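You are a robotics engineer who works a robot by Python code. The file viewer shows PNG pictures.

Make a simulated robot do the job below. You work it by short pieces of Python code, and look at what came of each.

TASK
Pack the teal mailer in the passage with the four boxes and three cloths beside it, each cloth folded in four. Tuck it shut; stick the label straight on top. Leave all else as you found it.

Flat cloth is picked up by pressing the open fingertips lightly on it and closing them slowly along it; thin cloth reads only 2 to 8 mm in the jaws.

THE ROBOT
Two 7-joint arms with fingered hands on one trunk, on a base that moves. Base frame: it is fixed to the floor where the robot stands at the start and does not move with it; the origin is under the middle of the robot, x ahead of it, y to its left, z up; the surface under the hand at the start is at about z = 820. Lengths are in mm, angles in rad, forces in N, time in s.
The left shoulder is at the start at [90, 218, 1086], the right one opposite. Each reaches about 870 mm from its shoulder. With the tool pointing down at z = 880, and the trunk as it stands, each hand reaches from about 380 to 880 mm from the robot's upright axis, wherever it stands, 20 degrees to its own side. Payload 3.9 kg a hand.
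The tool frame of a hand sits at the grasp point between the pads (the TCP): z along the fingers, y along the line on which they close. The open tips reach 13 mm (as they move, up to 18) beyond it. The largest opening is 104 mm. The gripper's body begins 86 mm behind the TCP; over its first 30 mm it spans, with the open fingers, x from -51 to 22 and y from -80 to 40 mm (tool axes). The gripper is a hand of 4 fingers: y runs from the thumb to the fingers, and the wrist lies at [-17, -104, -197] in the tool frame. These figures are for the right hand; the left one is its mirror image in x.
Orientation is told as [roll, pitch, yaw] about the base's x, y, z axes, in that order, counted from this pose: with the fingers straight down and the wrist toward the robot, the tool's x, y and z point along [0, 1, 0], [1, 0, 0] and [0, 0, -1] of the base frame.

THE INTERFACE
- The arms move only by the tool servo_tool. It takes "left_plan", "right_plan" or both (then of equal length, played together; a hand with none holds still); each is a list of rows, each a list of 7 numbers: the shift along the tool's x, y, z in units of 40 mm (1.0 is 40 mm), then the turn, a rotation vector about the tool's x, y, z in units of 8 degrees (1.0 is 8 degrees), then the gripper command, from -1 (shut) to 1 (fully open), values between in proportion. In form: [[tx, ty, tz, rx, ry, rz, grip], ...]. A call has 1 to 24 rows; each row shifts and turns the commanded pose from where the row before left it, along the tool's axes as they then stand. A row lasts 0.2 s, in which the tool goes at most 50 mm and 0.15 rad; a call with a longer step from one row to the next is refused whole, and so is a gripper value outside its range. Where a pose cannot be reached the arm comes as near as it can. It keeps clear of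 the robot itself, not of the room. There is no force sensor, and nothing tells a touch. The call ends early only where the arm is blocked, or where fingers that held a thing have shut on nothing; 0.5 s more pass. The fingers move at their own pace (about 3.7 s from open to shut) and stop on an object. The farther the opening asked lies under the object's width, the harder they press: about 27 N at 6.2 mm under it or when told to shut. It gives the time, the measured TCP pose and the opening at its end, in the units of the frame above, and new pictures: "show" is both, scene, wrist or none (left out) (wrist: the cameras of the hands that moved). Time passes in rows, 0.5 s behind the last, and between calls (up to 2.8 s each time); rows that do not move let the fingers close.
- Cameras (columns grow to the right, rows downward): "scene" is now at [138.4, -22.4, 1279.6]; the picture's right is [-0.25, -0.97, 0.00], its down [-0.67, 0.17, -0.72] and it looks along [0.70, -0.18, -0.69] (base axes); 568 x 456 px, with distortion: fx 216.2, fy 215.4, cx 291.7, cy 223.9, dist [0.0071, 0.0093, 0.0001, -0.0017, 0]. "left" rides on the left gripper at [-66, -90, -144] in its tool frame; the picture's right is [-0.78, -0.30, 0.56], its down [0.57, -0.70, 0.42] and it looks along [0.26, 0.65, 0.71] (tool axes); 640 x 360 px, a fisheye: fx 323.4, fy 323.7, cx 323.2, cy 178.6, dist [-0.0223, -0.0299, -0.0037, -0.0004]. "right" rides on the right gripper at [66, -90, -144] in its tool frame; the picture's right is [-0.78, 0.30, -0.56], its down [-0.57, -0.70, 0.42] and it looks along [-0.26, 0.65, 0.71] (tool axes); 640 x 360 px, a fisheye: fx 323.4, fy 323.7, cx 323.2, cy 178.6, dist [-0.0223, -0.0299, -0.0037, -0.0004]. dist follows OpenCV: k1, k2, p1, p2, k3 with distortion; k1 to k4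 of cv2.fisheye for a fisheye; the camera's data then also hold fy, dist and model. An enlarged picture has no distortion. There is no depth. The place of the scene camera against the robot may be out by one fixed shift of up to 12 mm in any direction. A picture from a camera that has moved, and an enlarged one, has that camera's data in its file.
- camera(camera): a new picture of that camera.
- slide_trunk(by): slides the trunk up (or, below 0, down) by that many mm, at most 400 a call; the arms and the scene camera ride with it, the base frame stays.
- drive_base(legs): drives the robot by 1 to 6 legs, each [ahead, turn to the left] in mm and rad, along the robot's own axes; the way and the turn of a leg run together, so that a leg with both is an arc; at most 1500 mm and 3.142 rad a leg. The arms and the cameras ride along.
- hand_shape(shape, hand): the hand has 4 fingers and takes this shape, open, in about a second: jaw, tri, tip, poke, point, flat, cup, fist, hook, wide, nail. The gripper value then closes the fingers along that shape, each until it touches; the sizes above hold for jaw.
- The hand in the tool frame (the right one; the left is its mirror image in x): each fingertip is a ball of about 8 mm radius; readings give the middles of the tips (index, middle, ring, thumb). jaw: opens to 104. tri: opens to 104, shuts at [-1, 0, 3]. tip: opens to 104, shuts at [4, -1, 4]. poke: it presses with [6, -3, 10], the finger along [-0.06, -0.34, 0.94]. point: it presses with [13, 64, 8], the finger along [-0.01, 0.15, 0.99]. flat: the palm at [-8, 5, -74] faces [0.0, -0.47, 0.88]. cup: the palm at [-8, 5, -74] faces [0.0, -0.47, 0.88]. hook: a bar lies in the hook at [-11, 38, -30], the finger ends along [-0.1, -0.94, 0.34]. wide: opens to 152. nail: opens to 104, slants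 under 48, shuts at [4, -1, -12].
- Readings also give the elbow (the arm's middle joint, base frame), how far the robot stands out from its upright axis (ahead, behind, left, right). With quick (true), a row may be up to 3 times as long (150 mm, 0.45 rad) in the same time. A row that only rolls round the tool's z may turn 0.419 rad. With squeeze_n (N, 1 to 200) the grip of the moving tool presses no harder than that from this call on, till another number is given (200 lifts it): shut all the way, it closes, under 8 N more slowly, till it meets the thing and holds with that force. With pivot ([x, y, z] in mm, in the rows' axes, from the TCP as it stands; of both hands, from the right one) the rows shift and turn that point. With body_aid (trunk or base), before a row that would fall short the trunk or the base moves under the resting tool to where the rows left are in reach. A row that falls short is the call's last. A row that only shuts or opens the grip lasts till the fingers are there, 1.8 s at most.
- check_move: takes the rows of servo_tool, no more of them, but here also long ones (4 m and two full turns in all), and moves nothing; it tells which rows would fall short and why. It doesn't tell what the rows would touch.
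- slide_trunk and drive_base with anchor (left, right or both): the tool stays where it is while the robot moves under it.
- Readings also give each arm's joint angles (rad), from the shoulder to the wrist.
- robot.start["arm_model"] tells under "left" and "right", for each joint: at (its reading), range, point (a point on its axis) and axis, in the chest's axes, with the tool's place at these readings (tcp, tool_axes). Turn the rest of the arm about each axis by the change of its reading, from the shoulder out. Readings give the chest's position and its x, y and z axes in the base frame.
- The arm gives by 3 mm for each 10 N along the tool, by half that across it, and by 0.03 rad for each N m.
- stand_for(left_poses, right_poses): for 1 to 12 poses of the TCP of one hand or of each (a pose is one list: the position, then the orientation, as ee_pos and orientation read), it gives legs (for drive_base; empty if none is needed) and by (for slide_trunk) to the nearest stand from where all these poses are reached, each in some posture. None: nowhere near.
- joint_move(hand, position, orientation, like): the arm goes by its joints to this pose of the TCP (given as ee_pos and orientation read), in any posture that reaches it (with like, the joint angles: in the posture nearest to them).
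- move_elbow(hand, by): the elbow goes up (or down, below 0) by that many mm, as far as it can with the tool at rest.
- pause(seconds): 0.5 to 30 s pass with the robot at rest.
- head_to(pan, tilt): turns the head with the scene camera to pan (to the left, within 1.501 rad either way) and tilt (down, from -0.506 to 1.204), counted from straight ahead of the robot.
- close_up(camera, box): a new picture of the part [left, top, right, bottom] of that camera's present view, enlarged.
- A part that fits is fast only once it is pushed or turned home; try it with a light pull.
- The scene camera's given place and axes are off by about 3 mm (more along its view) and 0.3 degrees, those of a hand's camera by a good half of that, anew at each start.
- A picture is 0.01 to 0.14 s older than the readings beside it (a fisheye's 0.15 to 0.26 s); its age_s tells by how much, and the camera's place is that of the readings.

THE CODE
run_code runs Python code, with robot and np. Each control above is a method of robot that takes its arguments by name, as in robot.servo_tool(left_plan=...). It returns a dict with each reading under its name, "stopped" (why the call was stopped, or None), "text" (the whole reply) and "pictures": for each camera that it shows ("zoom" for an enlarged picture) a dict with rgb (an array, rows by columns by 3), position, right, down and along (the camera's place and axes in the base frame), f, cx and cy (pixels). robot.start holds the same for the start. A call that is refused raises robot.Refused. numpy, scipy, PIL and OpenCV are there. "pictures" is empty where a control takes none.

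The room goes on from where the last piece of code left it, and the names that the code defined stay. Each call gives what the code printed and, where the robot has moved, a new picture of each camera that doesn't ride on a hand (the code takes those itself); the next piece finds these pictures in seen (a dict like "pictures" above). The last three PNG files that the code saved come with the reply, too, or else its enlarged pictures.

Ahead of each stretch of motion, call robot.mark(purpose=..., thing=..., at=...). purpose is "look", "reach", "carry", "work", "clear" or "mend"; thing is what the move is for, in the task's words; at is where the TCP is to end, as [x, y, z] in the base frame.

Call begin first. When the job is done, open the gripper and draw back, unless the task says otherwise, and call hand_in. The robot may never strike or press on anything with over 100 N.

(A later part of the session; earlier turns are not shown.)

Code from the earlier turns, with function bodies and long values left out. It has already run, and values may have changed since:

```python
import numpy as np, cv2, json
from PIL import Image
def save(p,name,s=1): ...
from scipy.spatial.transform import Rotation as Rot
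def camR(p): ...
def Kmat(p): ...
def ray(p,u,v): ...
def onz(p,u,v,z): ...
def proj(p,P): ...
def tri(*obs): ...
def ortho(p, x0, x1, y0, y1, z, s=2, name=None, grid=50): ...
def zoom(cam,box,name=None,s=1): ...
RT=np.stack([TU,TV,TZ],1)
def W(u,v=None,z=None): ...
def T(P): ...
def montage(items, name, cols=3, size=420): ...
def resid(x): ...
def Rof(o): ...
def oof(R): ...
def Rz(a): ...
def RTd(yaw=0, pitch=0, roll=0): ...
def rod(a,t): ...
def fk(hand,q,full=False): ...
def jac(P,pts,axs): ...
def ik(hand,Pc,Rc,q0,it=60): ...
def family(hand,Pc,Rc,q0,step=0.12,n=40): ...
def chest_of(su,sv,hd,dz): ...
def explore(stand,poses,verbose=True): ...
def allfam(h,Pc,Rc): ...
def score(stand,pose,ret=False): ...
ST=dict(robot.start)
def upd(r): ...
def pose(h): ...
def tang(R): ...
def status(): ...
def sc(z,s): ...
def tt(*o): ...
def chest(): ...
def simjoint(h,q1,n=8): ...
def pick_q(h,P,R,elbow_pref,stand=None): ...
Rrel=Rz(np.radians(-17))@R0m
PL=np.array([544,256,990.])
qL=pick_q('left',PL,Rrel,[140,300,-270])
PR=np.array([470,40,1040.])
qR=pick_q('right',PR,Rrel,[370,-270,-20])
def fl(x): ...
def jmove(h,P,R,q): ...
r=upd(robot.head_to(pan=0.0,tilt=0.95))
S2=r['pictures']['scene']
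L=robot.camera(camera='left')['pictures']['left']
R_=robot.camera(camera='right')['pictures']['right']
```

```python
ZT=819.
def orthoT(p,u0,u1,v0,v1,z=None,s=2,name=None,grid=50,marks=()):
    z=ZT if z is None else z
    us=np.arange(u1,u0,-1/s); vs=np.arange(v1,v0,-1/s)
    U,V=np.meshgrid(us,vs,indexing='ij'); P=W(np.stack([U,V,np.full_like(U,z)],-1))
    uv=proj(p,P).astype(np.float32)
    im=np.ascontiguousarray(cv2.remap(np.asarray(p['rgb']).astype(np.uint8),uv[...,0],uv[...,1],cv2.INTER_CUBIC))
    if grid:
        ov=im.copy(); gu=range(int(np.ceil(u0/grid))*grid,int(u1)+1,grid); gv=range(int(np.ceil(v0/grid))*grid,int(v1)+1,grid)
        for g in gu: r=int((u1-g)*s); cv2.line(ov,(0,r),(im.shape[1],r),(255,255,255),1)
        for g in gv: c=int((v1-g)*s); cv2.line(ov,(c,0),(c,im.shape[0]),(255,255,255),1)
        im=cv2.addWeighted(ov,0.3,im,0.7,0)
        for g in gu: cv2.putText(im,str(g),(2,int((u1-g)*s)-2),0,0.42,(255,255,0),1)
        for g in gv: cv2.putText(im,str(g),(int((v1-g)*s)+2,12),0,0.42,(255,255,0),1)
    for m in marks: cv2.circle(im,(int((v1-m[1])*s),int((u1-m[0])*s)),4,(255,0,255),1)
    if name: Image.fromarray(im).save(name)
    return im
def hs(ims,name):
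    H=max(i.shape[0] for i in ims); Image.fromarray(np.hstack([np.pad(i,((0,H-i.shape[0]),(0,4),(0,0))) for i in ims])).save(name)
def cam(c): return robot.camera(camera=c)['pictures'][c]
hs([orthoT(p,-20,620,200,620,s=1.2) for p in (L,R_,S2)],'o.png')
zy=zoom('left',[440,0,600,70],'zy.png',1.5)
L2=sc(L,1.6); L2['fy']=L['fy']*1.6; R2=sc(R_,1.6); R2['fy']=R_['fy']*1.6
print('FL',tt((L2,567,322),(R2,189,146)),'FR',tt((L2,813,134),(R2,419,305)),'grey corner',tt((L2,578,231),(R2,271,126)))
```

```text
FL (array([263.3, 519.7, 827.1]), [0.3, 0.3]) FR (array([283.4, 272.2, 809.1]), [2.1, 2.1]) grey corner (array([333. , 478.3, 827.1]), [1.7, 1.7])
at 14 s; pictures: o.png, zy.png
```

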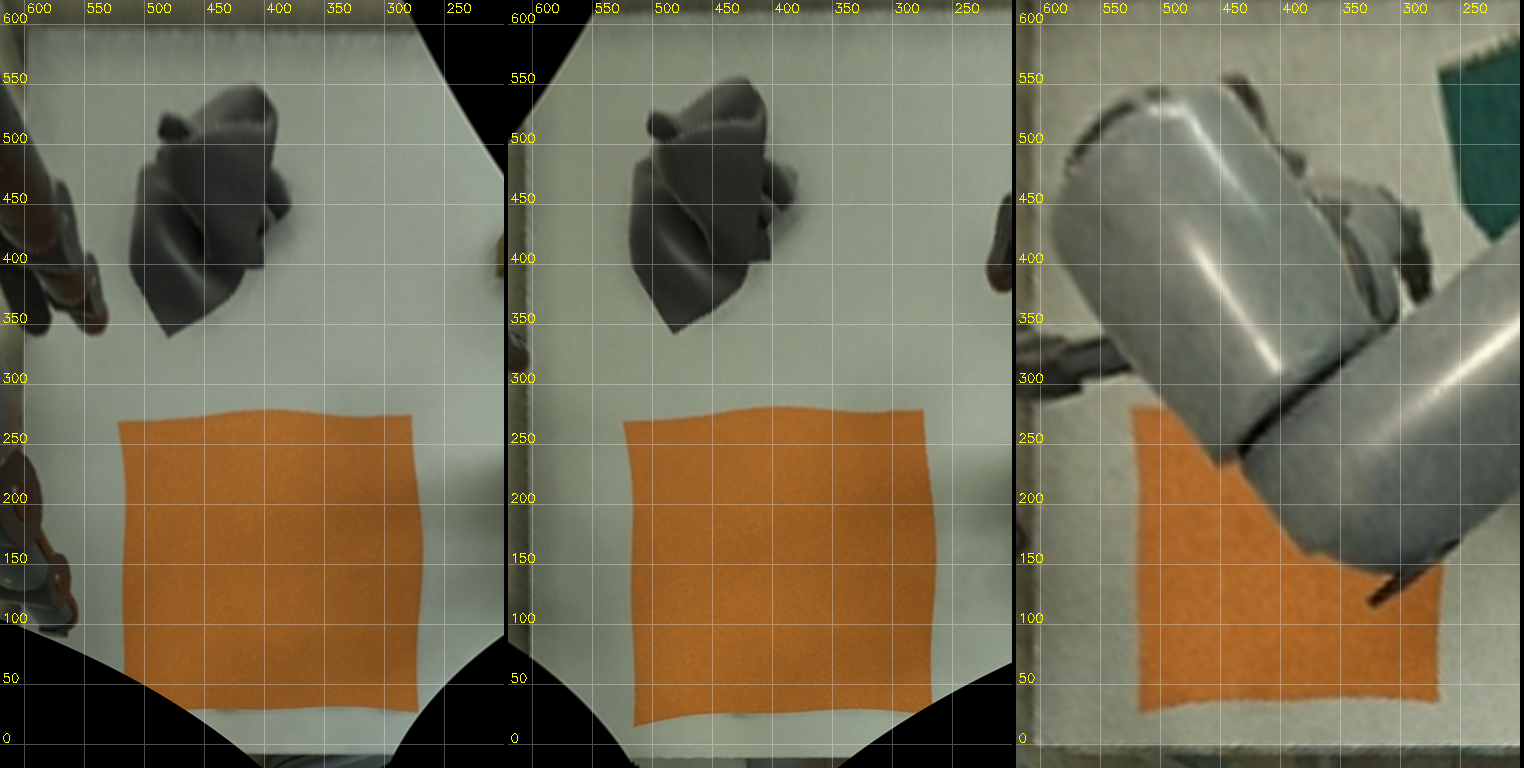

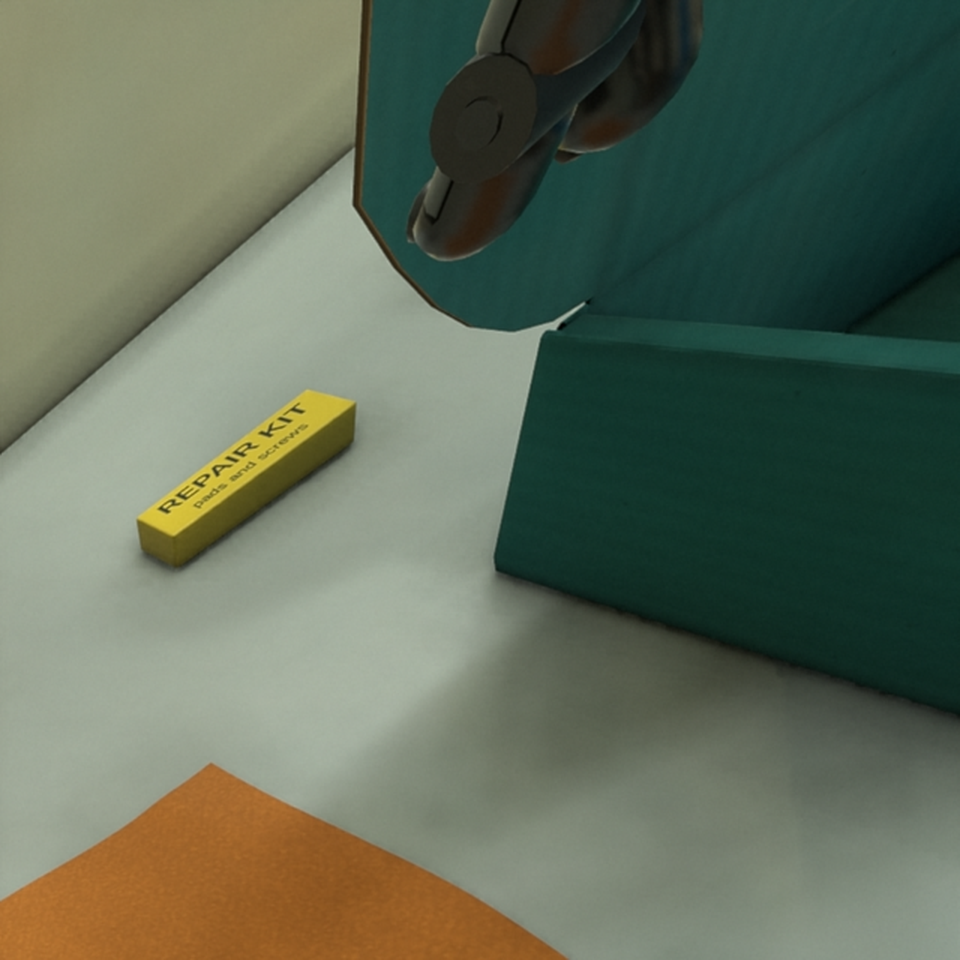

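```python
CMD={h:[pose(h)[0],pose(h)[1],1.0] for h in ('left','right')}
def gw(w): return float(np.clip(w/52-1,-1,1))
def resync(h=None):
    for k in ([h] if h else ('left','right')): CMD[k][0],CMD[k][1]=pose(k)
def seg_n(a,b,v,w):
    return max(1,int(np.ceil(np.linalg.norm(b[0]-a[0])/v-1e-6)),int(np.ceil(np.linalg.norm(Rot.from_matrix(a[1].T@b[1]).as_rotvec())/w-1e-6)))
def interp(a,b,n):
    rv=Rot.from_matrix(a[1].T@b[1]).as_rotvec()
    return [[a[0]+(b[0]-a[0])*s,a[1]@Rot.from_rotvec(rv*s).as_matrix(),a[2]+(b[2]-a[2])*s] for s in np.arange(1,n+1)/n]
def torows(a,poses):
    rows=[]
    for b in poses:
        rows.append(fl(a[1].T@(b[0]-a[0])/40)+fl(Rot.from_matrix(a[1].T@b[1]).as_rotvec()/np.radians(8))+[float(np.clip(b[2],-1,1))]); a=b
    return rows
def wp(h,prev,p=None,ang=None,w=None,R=None):
    return [prev[0] if p is None else W(*p), R if R is not None else (prev[1] if ang is None else RTd(*ang)), prev[2] if w is None else gw(w)]
def build(segs,v=40,wv=0.13):
    # segs: list of dicts {left:dict(p,ang,w), right:..., n:, v:}
    hands=[h for h in ('left','right') if any(h in s for s in segs)]
    cur={h:list(CMD[h]) for h in hands}; P={h:[] for h in hands}
    for s in segs:
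        tg={h:wp(h,cur[h],**s.get(h,{})) for h in hands}
        n=max([seg_n(cur[h],tg[h],s.get('v',v),s.get('wv',wv)) for h in hands]+[s.get('n',1)])
        for h in hands: P[h]+=interp(cur[h],tg[h],n); cur[h]=tg[h]
    return P
def smooth(P,k=1):
    for h in P:
        for _ in range(k):
            X=np.array([CMD[h][0]]+[p[0] for p in P[h]])
            Y=X.copy(); Y[1:-1]=0.25*X[:-2]+0.5*X[1:-1]+0.25*X[2:]
            for i,p in enumerate(P[h]): p[0]=Y[i+1]
    return P
def chk(P):
    n=len(next(iter(P.values()))); idx=sorted(set(np.linspace(0,n-1,min(n,24)).round().astype(int)))
    r=robot.check_move(**{h+'_plan':torows(CMD[h],[P[h][i] for i in idx]) for h in P}); 
    return r['text'].split('\n')[0] if 'every row is in reach' in r['text'] else r['text']
def run(P,**kw):
    n=len(next(iter(P.values()))); r=None
    k=int(np.ceil(n/24)); cuts=np.linspace(0,n,k+1).round().astype(int)
    for i,j in zip(cuts[:-1],cuts[1:]):
        r=upd(robot.servo_tool(**{h+'_plan':torows(CMD[h],P[h][i:j]) for h in P},**kw))
        for h in P: CMD[h]=list(P[h][j-1])
        if r['stopped']:
            print('STOPPED',r['stopped']); print(r['text'][:600])
            for h in P: resync(h)
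            break
    return r
def go(*segs,v=40,wv=0.13,sm=0,check=True,**kw):
    P=build(segs,v,wv)
    if sm: smooth(P,sm)
    if check:
        c=chk(P)
        if c!='every row is in reach': print('NOT RUN:',c); raise RuntimeError('reach')
    return run(P,**kw)
def err():
    for h in ('left','right'):
        P,R=pose(h); print(h,'meas-cmd',((P-CMD[h][0])@RT).round(1),'rot',np.degrees(Rot.from_matrix(R@CMD[h][1].T).as_rotvec()@RT).round(2),'w',ST[h+'_grip_width'],'tips',ST[h+'_fingertips'])
def mark(purpose,thing,p): robot.mark(purpose=purpose,thing=thing,at=fl(W(*p)))
mark('reach','orange cloth',(154,495,836))
go(dict(left=dict(p=(154,495,850),ang=(0,),w=44),right=dict(p=(154,293,850),ang=(0,),w=44),n=8),dict(n=2)); status(); err()
```

```text
t 16.4 stopped None
left T [153.9 494.8 849.5] ypr [-0.3  0.1  0.1] grip 42.7 jaw elbow [-282.  403. 1021.] q [ 0.07  0.23 -0.12  1.71  0.32 -1.1  -0.14]
right T [154.4 292.5 850.2] ypr [-0.3  0.1 -0.1] grip 41.8 jaw elbow [  94.  -38. 1194.] q [ 1.16  0.36 -1.8   1.63  0.51 -1.38  2.18]
base [-316.   91.] 16.9 chest z 1300.9 out [640.0, 240.0, 350.0, 310.0]
left meas-cmd [-0.1 -0.2 -0.5] rot [ 0.11  0.11 -0.28] w 42.7 tips [[-8.4, 28.9, 4.2], [11.1, 30.0, 4.1], [32.1, 30.1, 0.1], [-0.8, -30.2, 3.2]]
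right meas-cmd [ 0.4 -0.5  0.2] rot [-0.11  0.11 -0.28] w 41.8 tips [[8.6, 27.9, 3.8], [-11.4, 28.4, 4.3], [-31.8, 29.7, -0.1], [-0.5, -28.4, 3.2]]
at 16 s; pictures: scene
```

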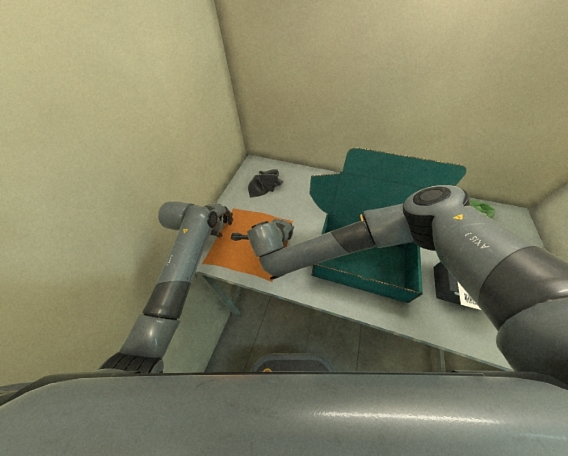

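```python
La=cam('left'); Ra=cam('right')
go(dict(left=dict(p=(154,495,836)),right=dict(p=(154,293,836)),n=2),dict(left=dict(p=(154,495,831)),right=dict(p=(154,293,831)),n=2),dict(n=1)); err()
Lb=cam('left'); Rb=cam('right')
Image.fromarray(np.vstack([np.hstack([La['rgb'],Ra['rgb']]),np.hstack([Lb['rgb'],Rb['rgb']])]).astype(np.uint8)).save('h.png')
```

```text
left meas-cmd [-0.2 -0.1  0.1] rot [ 0.23  0.11 -0.39] w 43.7 tips [[-9.5, 30.1, 4.7], [11.1, 30.0, 4.1], [32.1, 30.1, 0.1], [-0.8, -30.2, 3.2]]
right meas-cmd [0.3 0.4 2.8] rot [-0.   -0.17 -0.28] w 44.4 tips [[9.3, 28.9, 4.4], [-10.9, 30.6, 3.4], [-31.8, 29.7, -0.1], [0.6, -31.1, 2.7]]
at 18 s; pictures: scene, h.png
```

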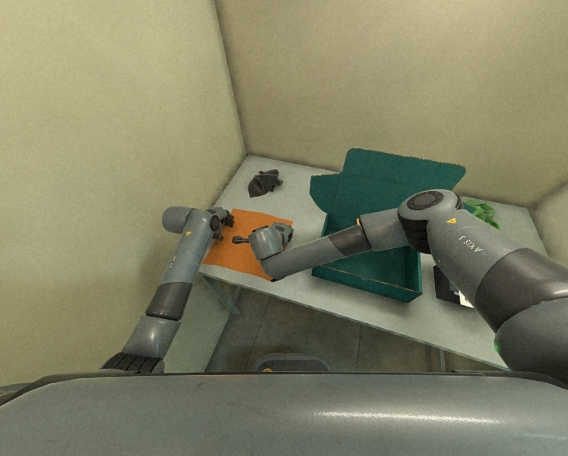

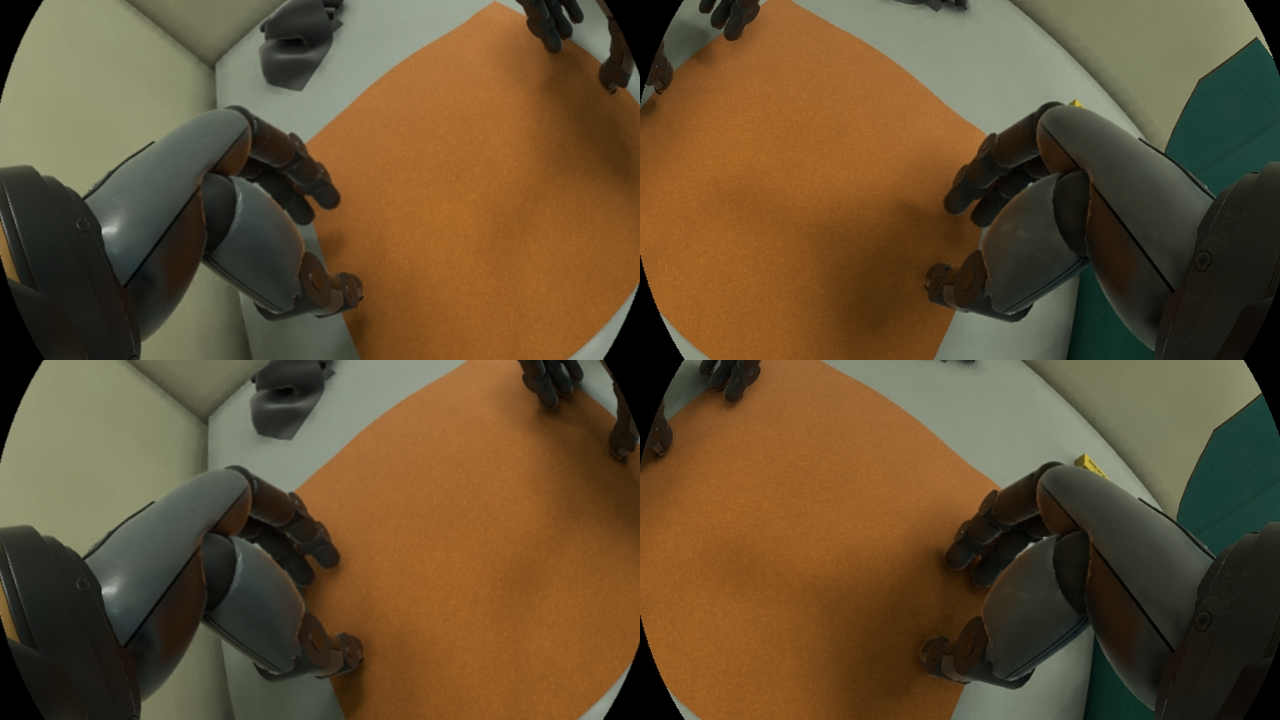

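```python
go(dict(left=dict(p=(154,495,828)),right=dict(p=(154,293,831.5)),n=2)); err()
```

```text
left meas-cmd [ 0.2 -0.3  2.1] rot [ 0.23  0.11 -0.39] w 43.7 tips [[-9.5, 30.1, 4.7], [11.1, 30.0, 4.1], [32.1, 30.1, 0.1], [-0.4, -31.6, 3.1]]
right meas-cmd [-0.   0.4  2.8] rot [ 0.    0.   -0.22] w 43.2 tips [[9.7, 29.7, 3.3], [-10.9, 30.6, 3.4], [-31.8, 29.7, -0.1], [-0.3, -30.1, 2.6]]
at 19 s; pictures: scene
```

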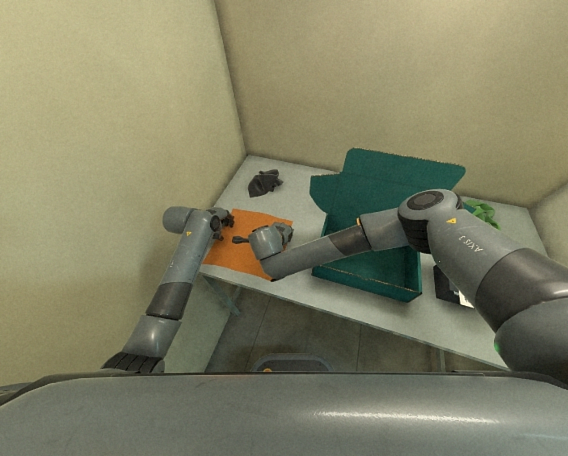

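```python
def grip(hands,w,n=2,**kw):
    if isinstance(hands,str): hands=[hands]
    P={h:[[CMD[h][0],CMD[h][1],gw(w)] for _ in range(n)] for h in hands}
    return run(P,**kw)
def both(name='h.png',s=1):
    a=cam('left'); b=cam('right'); Image.fromarray(np.hstack([a['rgb'],b['rgb']]).astype(np.uint8)).resize((int(1280*s),int(360*s))).save(name); return a,b
mark('work','orange cloth',(154,495,830))
grip(['left','right'],0,n=3); err()
a,b=both()
montage([('left',320,250,70),('right',320,250,70)],'m.png',cols=2,size=600);
```

```text
left meas-cmd [-0.4 -1.   1.7] rot [ 0.23 -0.   -0.39] w 0.0 tips [[-6.9, 2.4, 4.4], [11.2, -0.1, 3.9], [29.2, 1.8, 1.4], [0.7, -3.9, 2.4]]
right meas-cmd [0.1 0.6 3.3] rot [ 0.06 -0.   -0.22] w 0.0 tips [[6.0, 3.0, 4.2], [-11.3, 2.4, 4.1], [-28.9, 1.2, 1.0], [-0.1, -9.1, 3.0]]
at 22 s; pictures: scene, h.png, m.png
```

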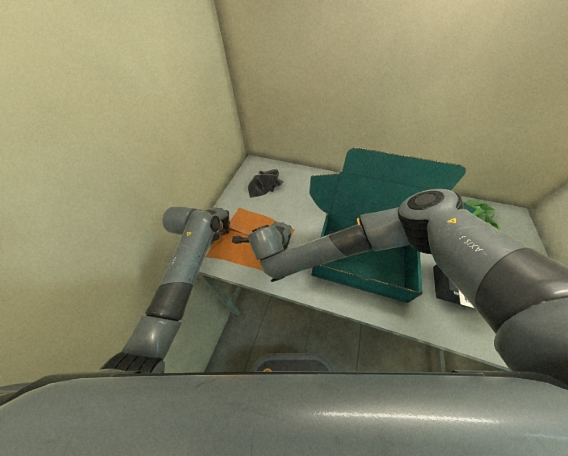

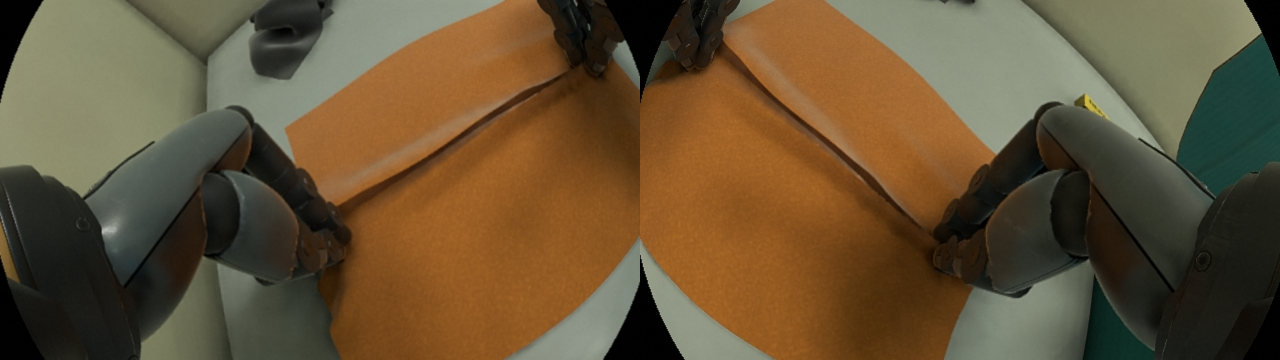

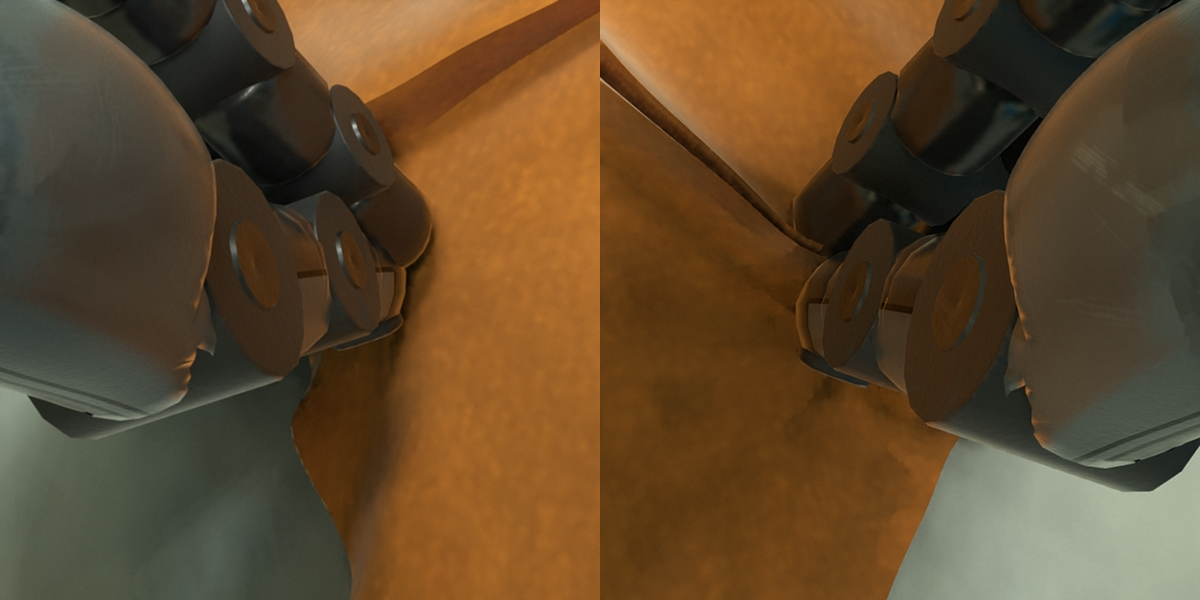

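```python
def tipsT(h):
    P,R=pose(h); return T(P+np.array(ST[h+'_fingertips'])@R.T)
print(tipsT('left').round(1),tipsT('right').round(1))
zs=zoom('scene',[195,195,305,285])
hs([orthoT(p,-20,320,220,580,s=1.5,z=820) for p in (a,b,zs)],'o.png')
montage([('right',55,45,40),('left',585,45,40),('scene',222,228,18),('left',335,215,40)],'m.png',cols=2,size=600);
```

```text
[[155.9 487.1 825.3]
 [153.5 505.2 825.8]
 [155.6 523.2 828.4]
 [149.7 494.7 827.3]] [[157.1 299.6 830.6]
 [156.4 282.3 830.7]
 [155.2 264.7 833.8]
 [145.  293.5 831.8]]
at 22 s; pictures: o.png, m.png
```

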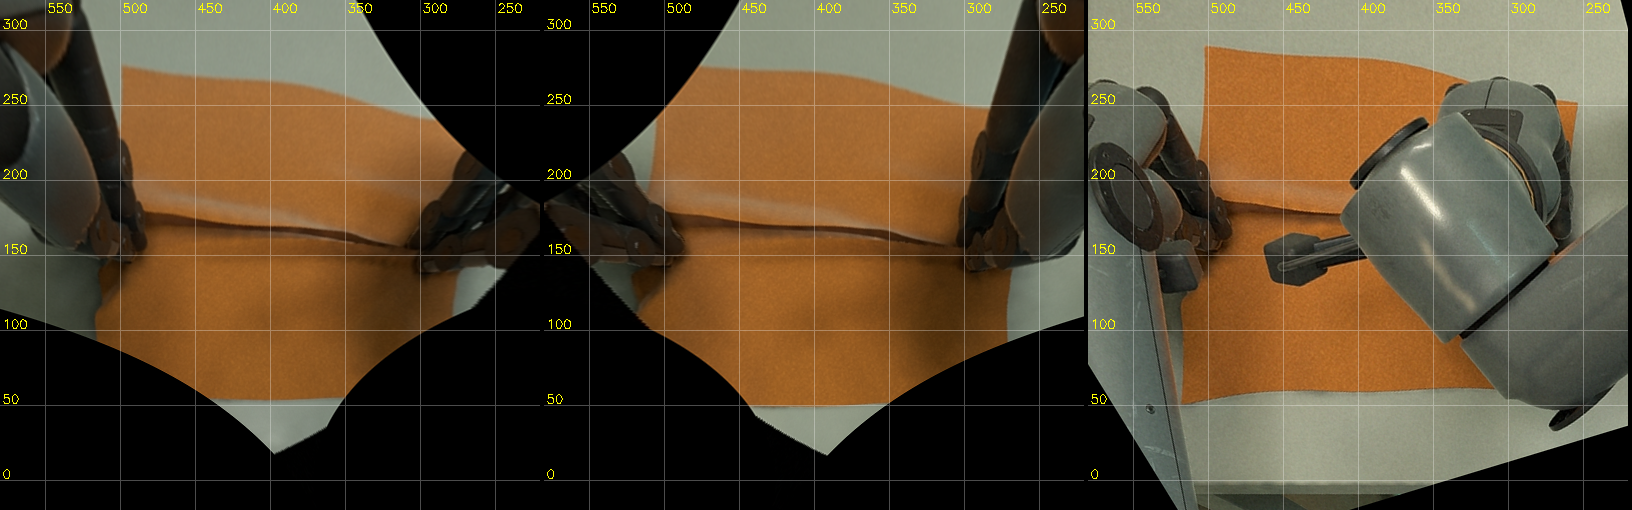

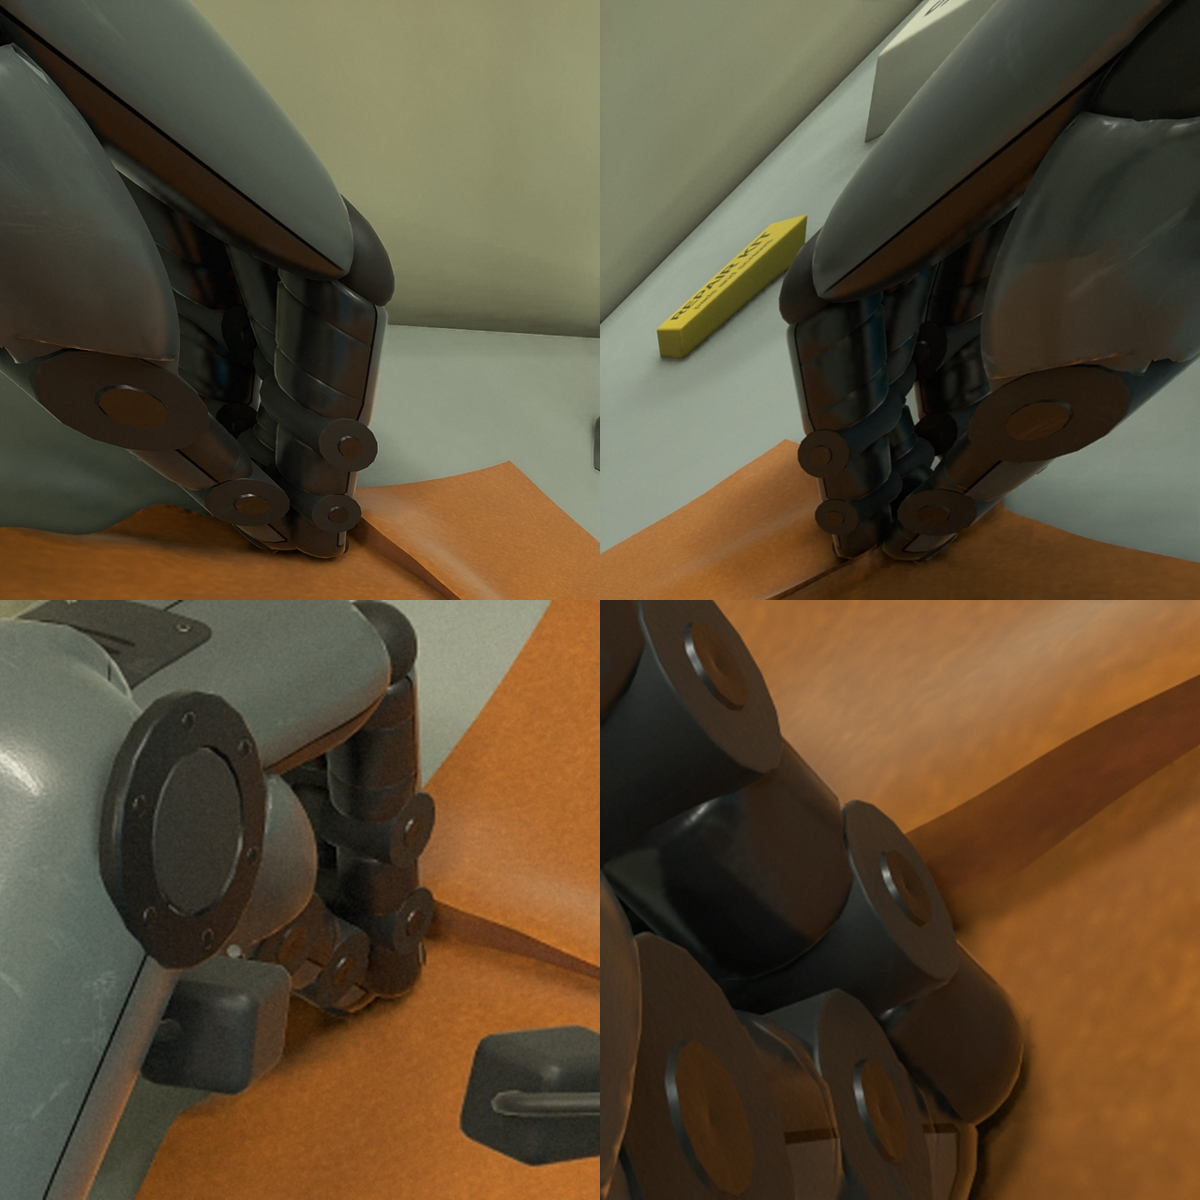

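```python
mark('mend','orange cloth',(165,485,828))
go(dict(left=dict(p=(154,495,846)),n=2),dict(left=dict(p=(164,486,848),ang=(0,1),w=48),n=4),dict(n=4)); err()
free=np.array(ST['left_fingertips'])
go(dict(left=dict(p=(164,486,832)),n=2),dict(left=dict(p=(164,486,826.5)),n=2),dict(n=1)); err()
print((np.array(ST['left_fingertips'])-free).round(1))
a,b=both()
montage([('right',55,45,40),('left',330,250,70)],'m.png',cols=2,size=600);
```

```text
left meas-cmd [-0.2 -0.3  0.1] rot [ 0.   -0.31  0.01] w 47.0 tips [[-9.9, 32.4, 4.2], [10.2, 31.6, 3.9], [32.3, 31.8, 1.3], [0.1, -33.6, 3.2]]
right meas-cmd [0.2 0.6 3.3] rot [ 0.06 -0.   -0.22] w 0.0 tips [[6.0, 3.0, 4.2], [-11.3, 2.4, 4.1], [-28.9, 1.2, 1.0], [-0.1, -9.1, 3.0]]
left meas-cmd [ 0.5 -0.2  2.9] rot [ 0.   -0.37  0.01] w 47.5 tips [[-9.9, 32.4, 4.2], [11.1, 30.6, 3.1], [32.3, 31.8, 1.3], [0.1, -33.6, 3.2]]
right meas-cmd [0.1 0.5 3.3] rot [ 0.06 -0.   -0.22] w 0.0 tips [[6.0, 3.0, 4.2], [-11.3, 2.4, 4.1], [-28.9, 1.2, 1.0], [-0.1, -9.1, 3.0]]
[[ 0.   0.   0. ]
 [ 0.9 -1.  -0.8]
 [ 0.   0.   0. ]
 [ 0.   0.   0. ]]
at 25 s; pictures: scene, h.png, m.png
```

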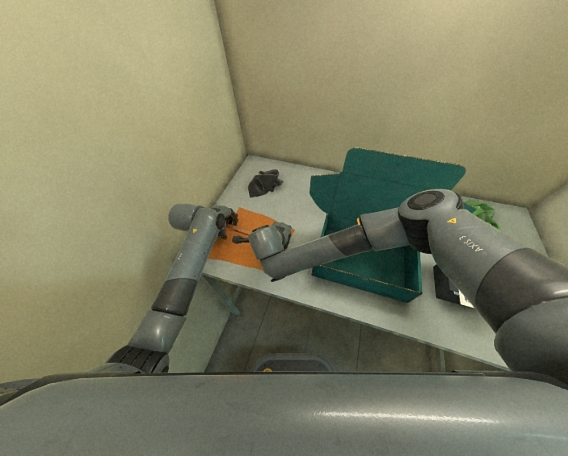

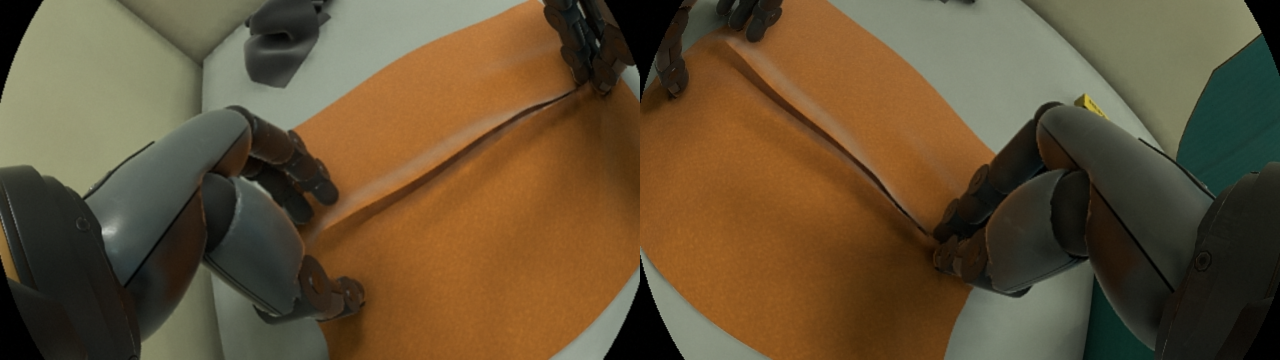

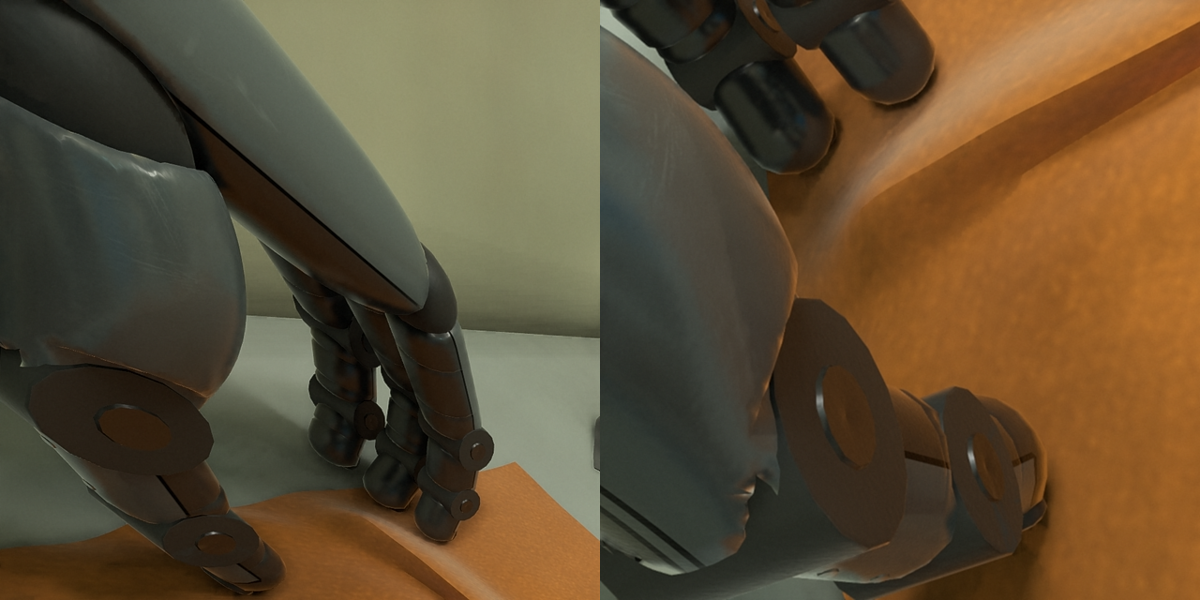

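```python
go(dict(left=dict(p=(164,486,825.8)),n=1)); grip('left',0,n=3); err()
a,b=both()
montage([('right',65,50,40),('left',330,240,60),('left',590,70,40),('right',310,250,60)],'m.png',cols=2,size=600);
zs=zoom('scene',[195,195,305,285])
hs([orthoT(p,-20,320,220,580,s=1.5,z=820) for p in (a,b,zs)],'o.png')
```

```text
left meas-cmd [ 0.1 -0.9  4.3] rot [-0.11 -0.14  0.01] w 0.0 tips [[-7.4, 2.5, 4.1], [11.4, 2.2, 4.2], [28.8, -0.5, -0.6], [-0.3, -11.4, 4.0]]
right meas-cmd [-0.1  0.3  3.3] rot [ 0.06 -0.   -0.22] w 0.0 tips [[6.0, 3.0, 4.2], [-11.3, 2.4, 4.1], [-28.9, 1.2, 1.0], [-0.1, -9.1, 3.0]]
at 29 s; pictures: scene, h.png, m.png, o.png
```

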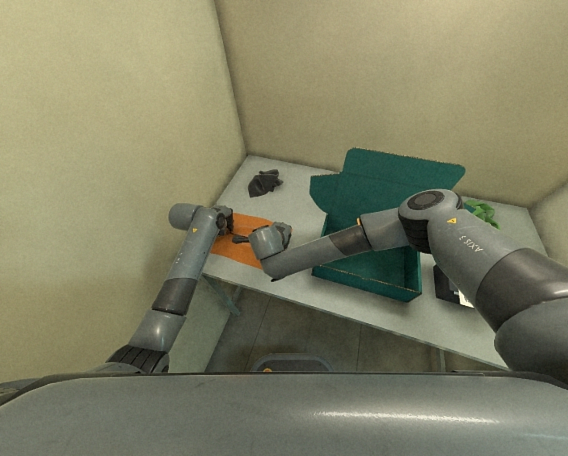

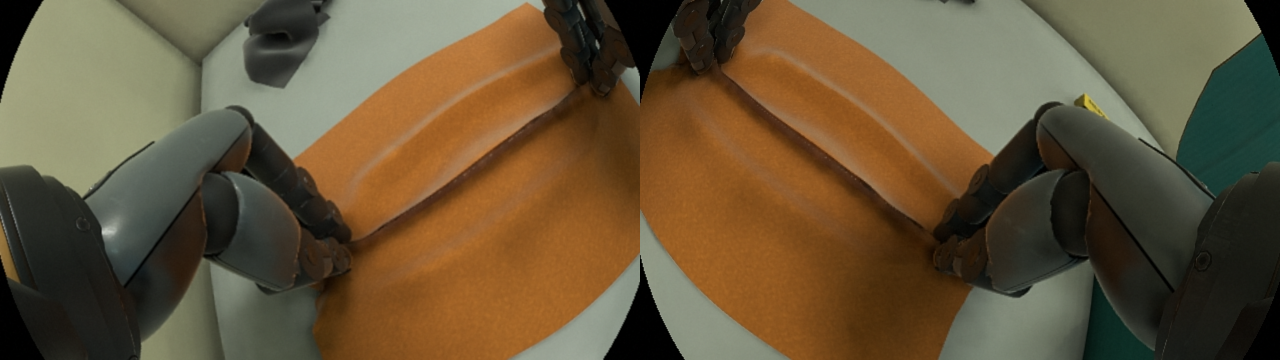

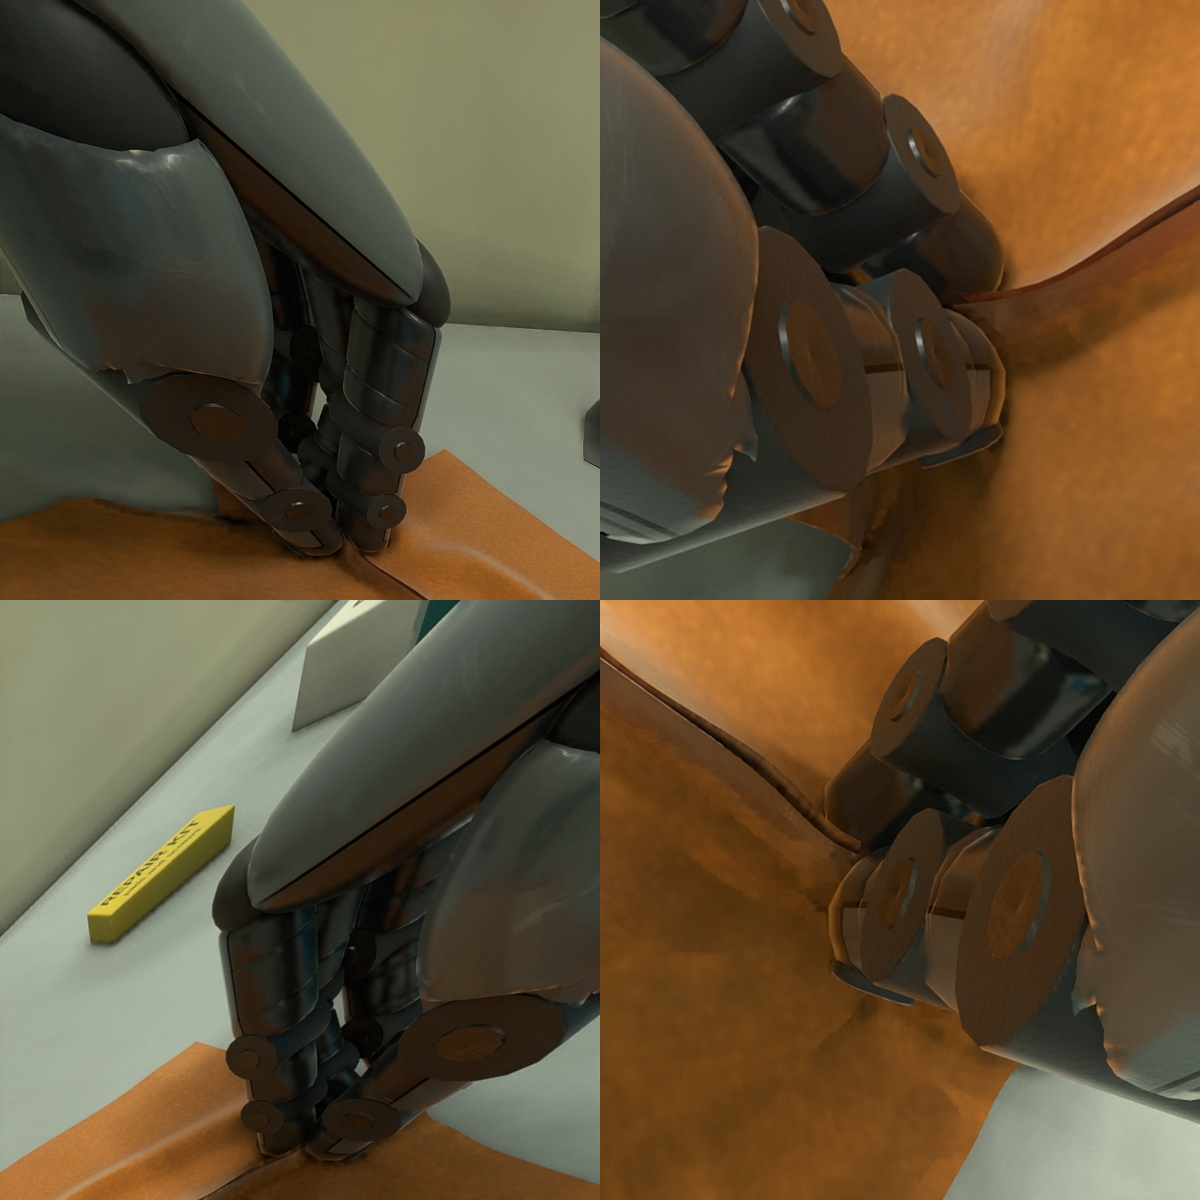

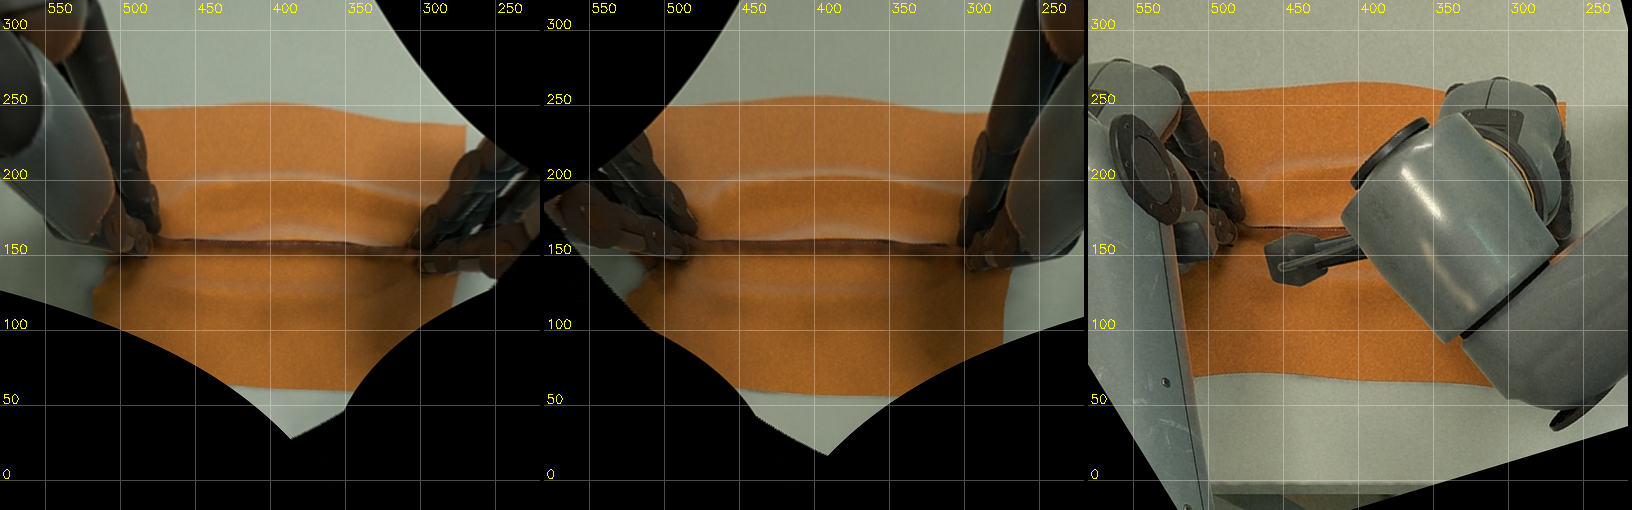

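```python
mark('work','orange cloth',(170,488,955))
go(dict(left=dict(p=(164,486,850)),right=dict(p=(156,293,854)),n=2),dict(left=dict(p=(165,488,958),ang=(0,0)),right=dict(p=(163,292,962)),n=5),dict(n=1)); err()
a,b=both(s=1.2)
zs=zoom('scene',[170,170,320,290],'zs.png',1.5)
```

```text
left meas-cmd [-0.2 -0.1  0. ] rot [-0.11  0.23  0.01] w 0.0 tips [[-7.4, 2.5, 4.1], [10.6, 0.6, 4.2], [28.8, -0.5, -0.6], [-0.3, -11.4, 4.0]]
right meas-cmd [-0.1  0.6  0.4] rot [-0.11  0.11 -0.33] w 0.0 tips [[6.0, 3.0, 4.2], [-11.2, 2.2, 5.0], [-28.9, 1.2, 1.0], [-0.1, -9.1, 3.0]]
at 32 s; pictures: scene, h.png, zs.png
```

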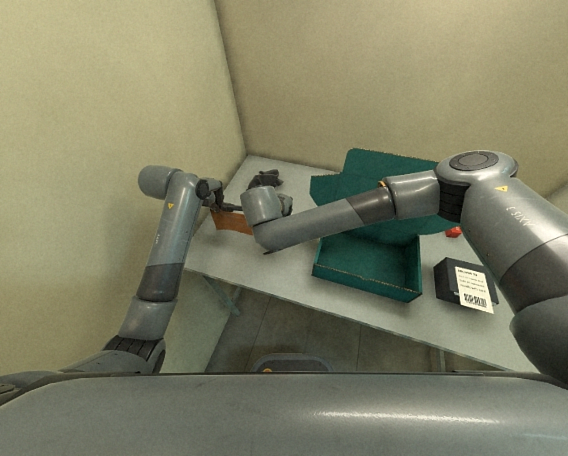

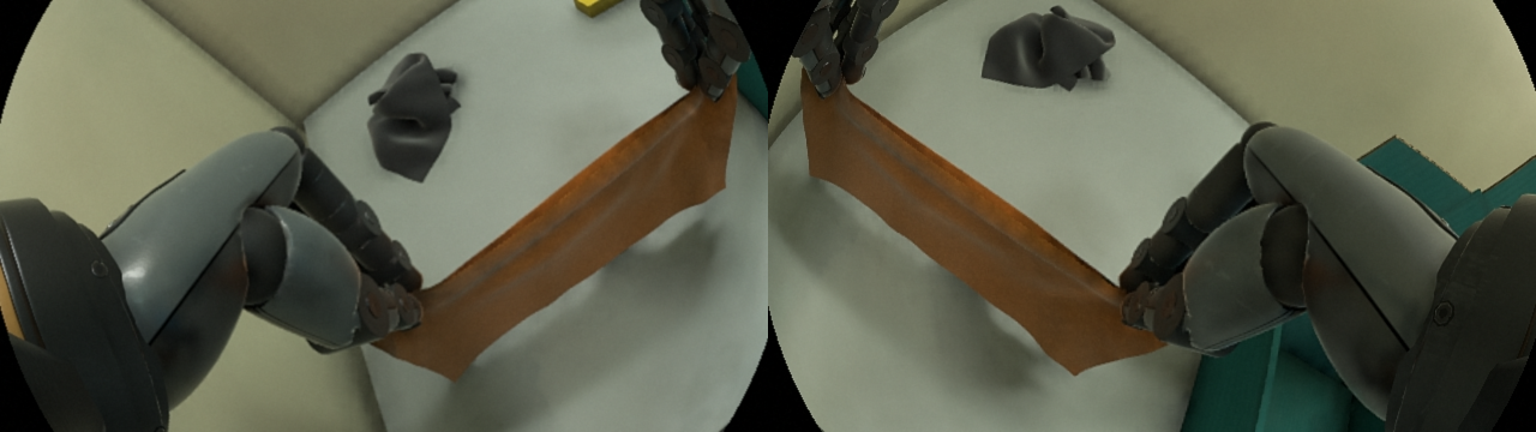

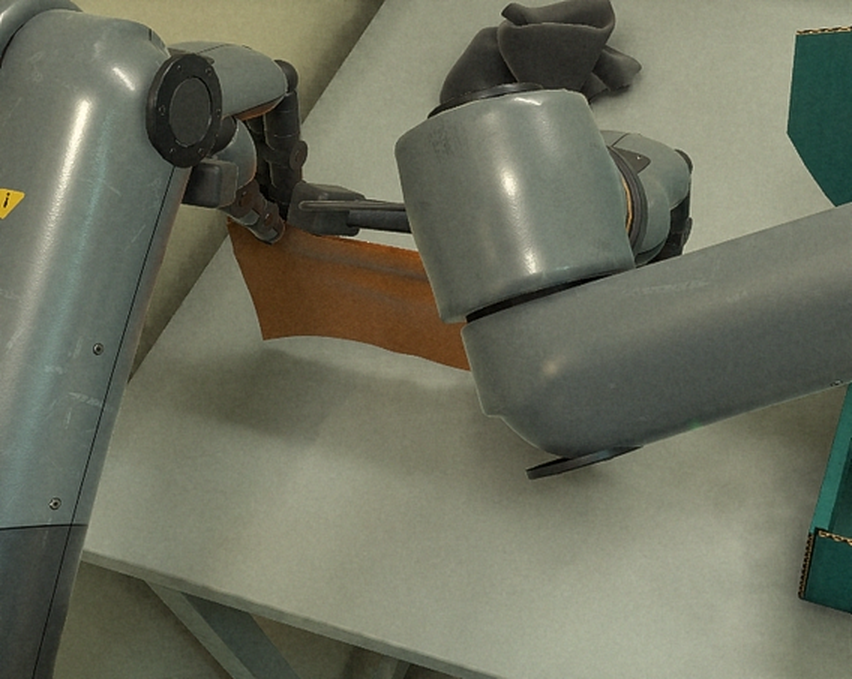

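```python
zs2=sc(zs,1.5)
print('near-left bottom',tt((zs2,263,339),(a,454/1.2,381/1.2),(b,(811-768)/1.2,175/1.2)))
print('near-right bottom',tt((a,726/1.2,187/1.2),(b,(1075-768)/1.2,376/1.2)))
print('top-left end',tt((zs2,229,223),(b,(802-768)/1.2,70/1.2)))
montage([('right',50,95,55),('left',590,110,50)],'m.png',cols=2,size=600);
```

```text
near-left bottom (array([136.9, 508. , 867.2]), [2.5, 2.9, 3.4])
near-right bottom (array([143.5, 264.2, 827.6]), [0.2, 0.2])
top-left end (array([135.3, 487.7, 983.9]), [5.1, 5.1])
at 35 s; pictures: m.png
```

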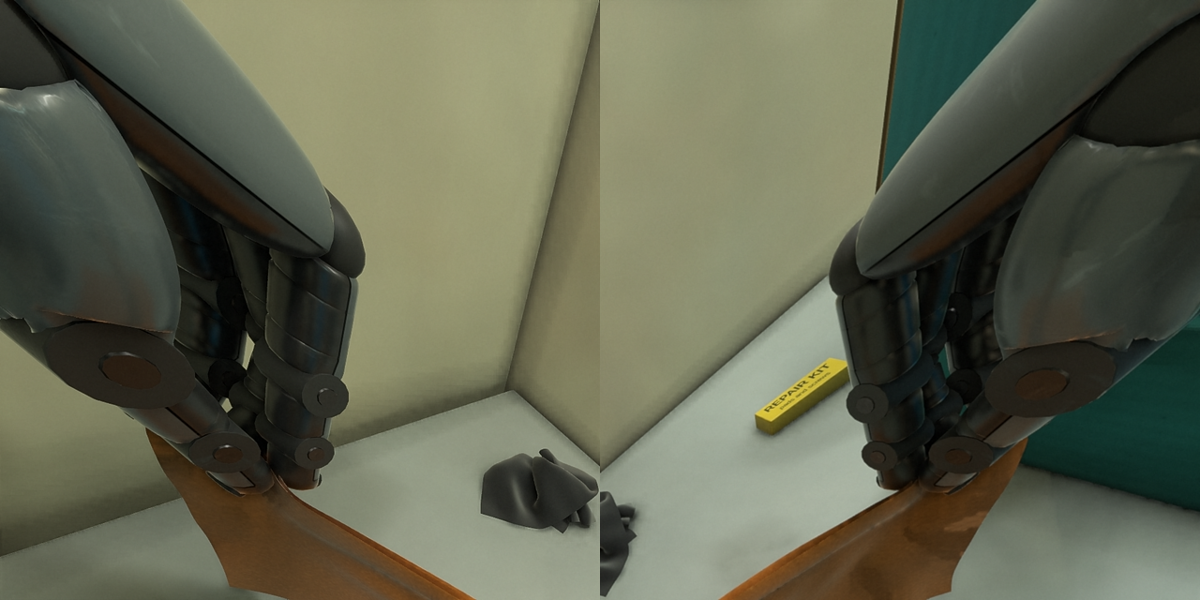

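```python
mark('work','orange cloth',(52,488,838))
go(dict(left=dict(p=(155,488,936)),right=dict(p=(154,292,940)),n=2),dict(left=dict(p=(52,488,838)),right=dict(p=(52,292,842)),n=9),dict(n=1)); err()
a,b=both(s=1.2)
zs=zoom('scene',[185,200,305,295])
hs([orthoT(p,-20,250,220,580,s=1.5,z=821) for p in (a,b,zs)],'o.png')
```

```text
left meas-cmd [ 0.3 -0.5  0. ] rot [-0.11  0.23 -0.11] w 0.0 tips [[-7.4, 2.5, 4.1], [10.6, 0.6, 4.2], [28.8, -0.5, -0.6], [-0.3, -11.4, 4.0]]
right meas-cmd [ 0.4  0.7 -0.4] rot [ 0.    0.11 -0.33] w 0.0 tips [[6.0, 3.0, 4.2], [-11.2, 2.2, 5.0], [-28.9, 1.2, 1.0], [-0.1, -9.1, 3.0]]
at 39 s; pictures: scene, h.png, o.png
```

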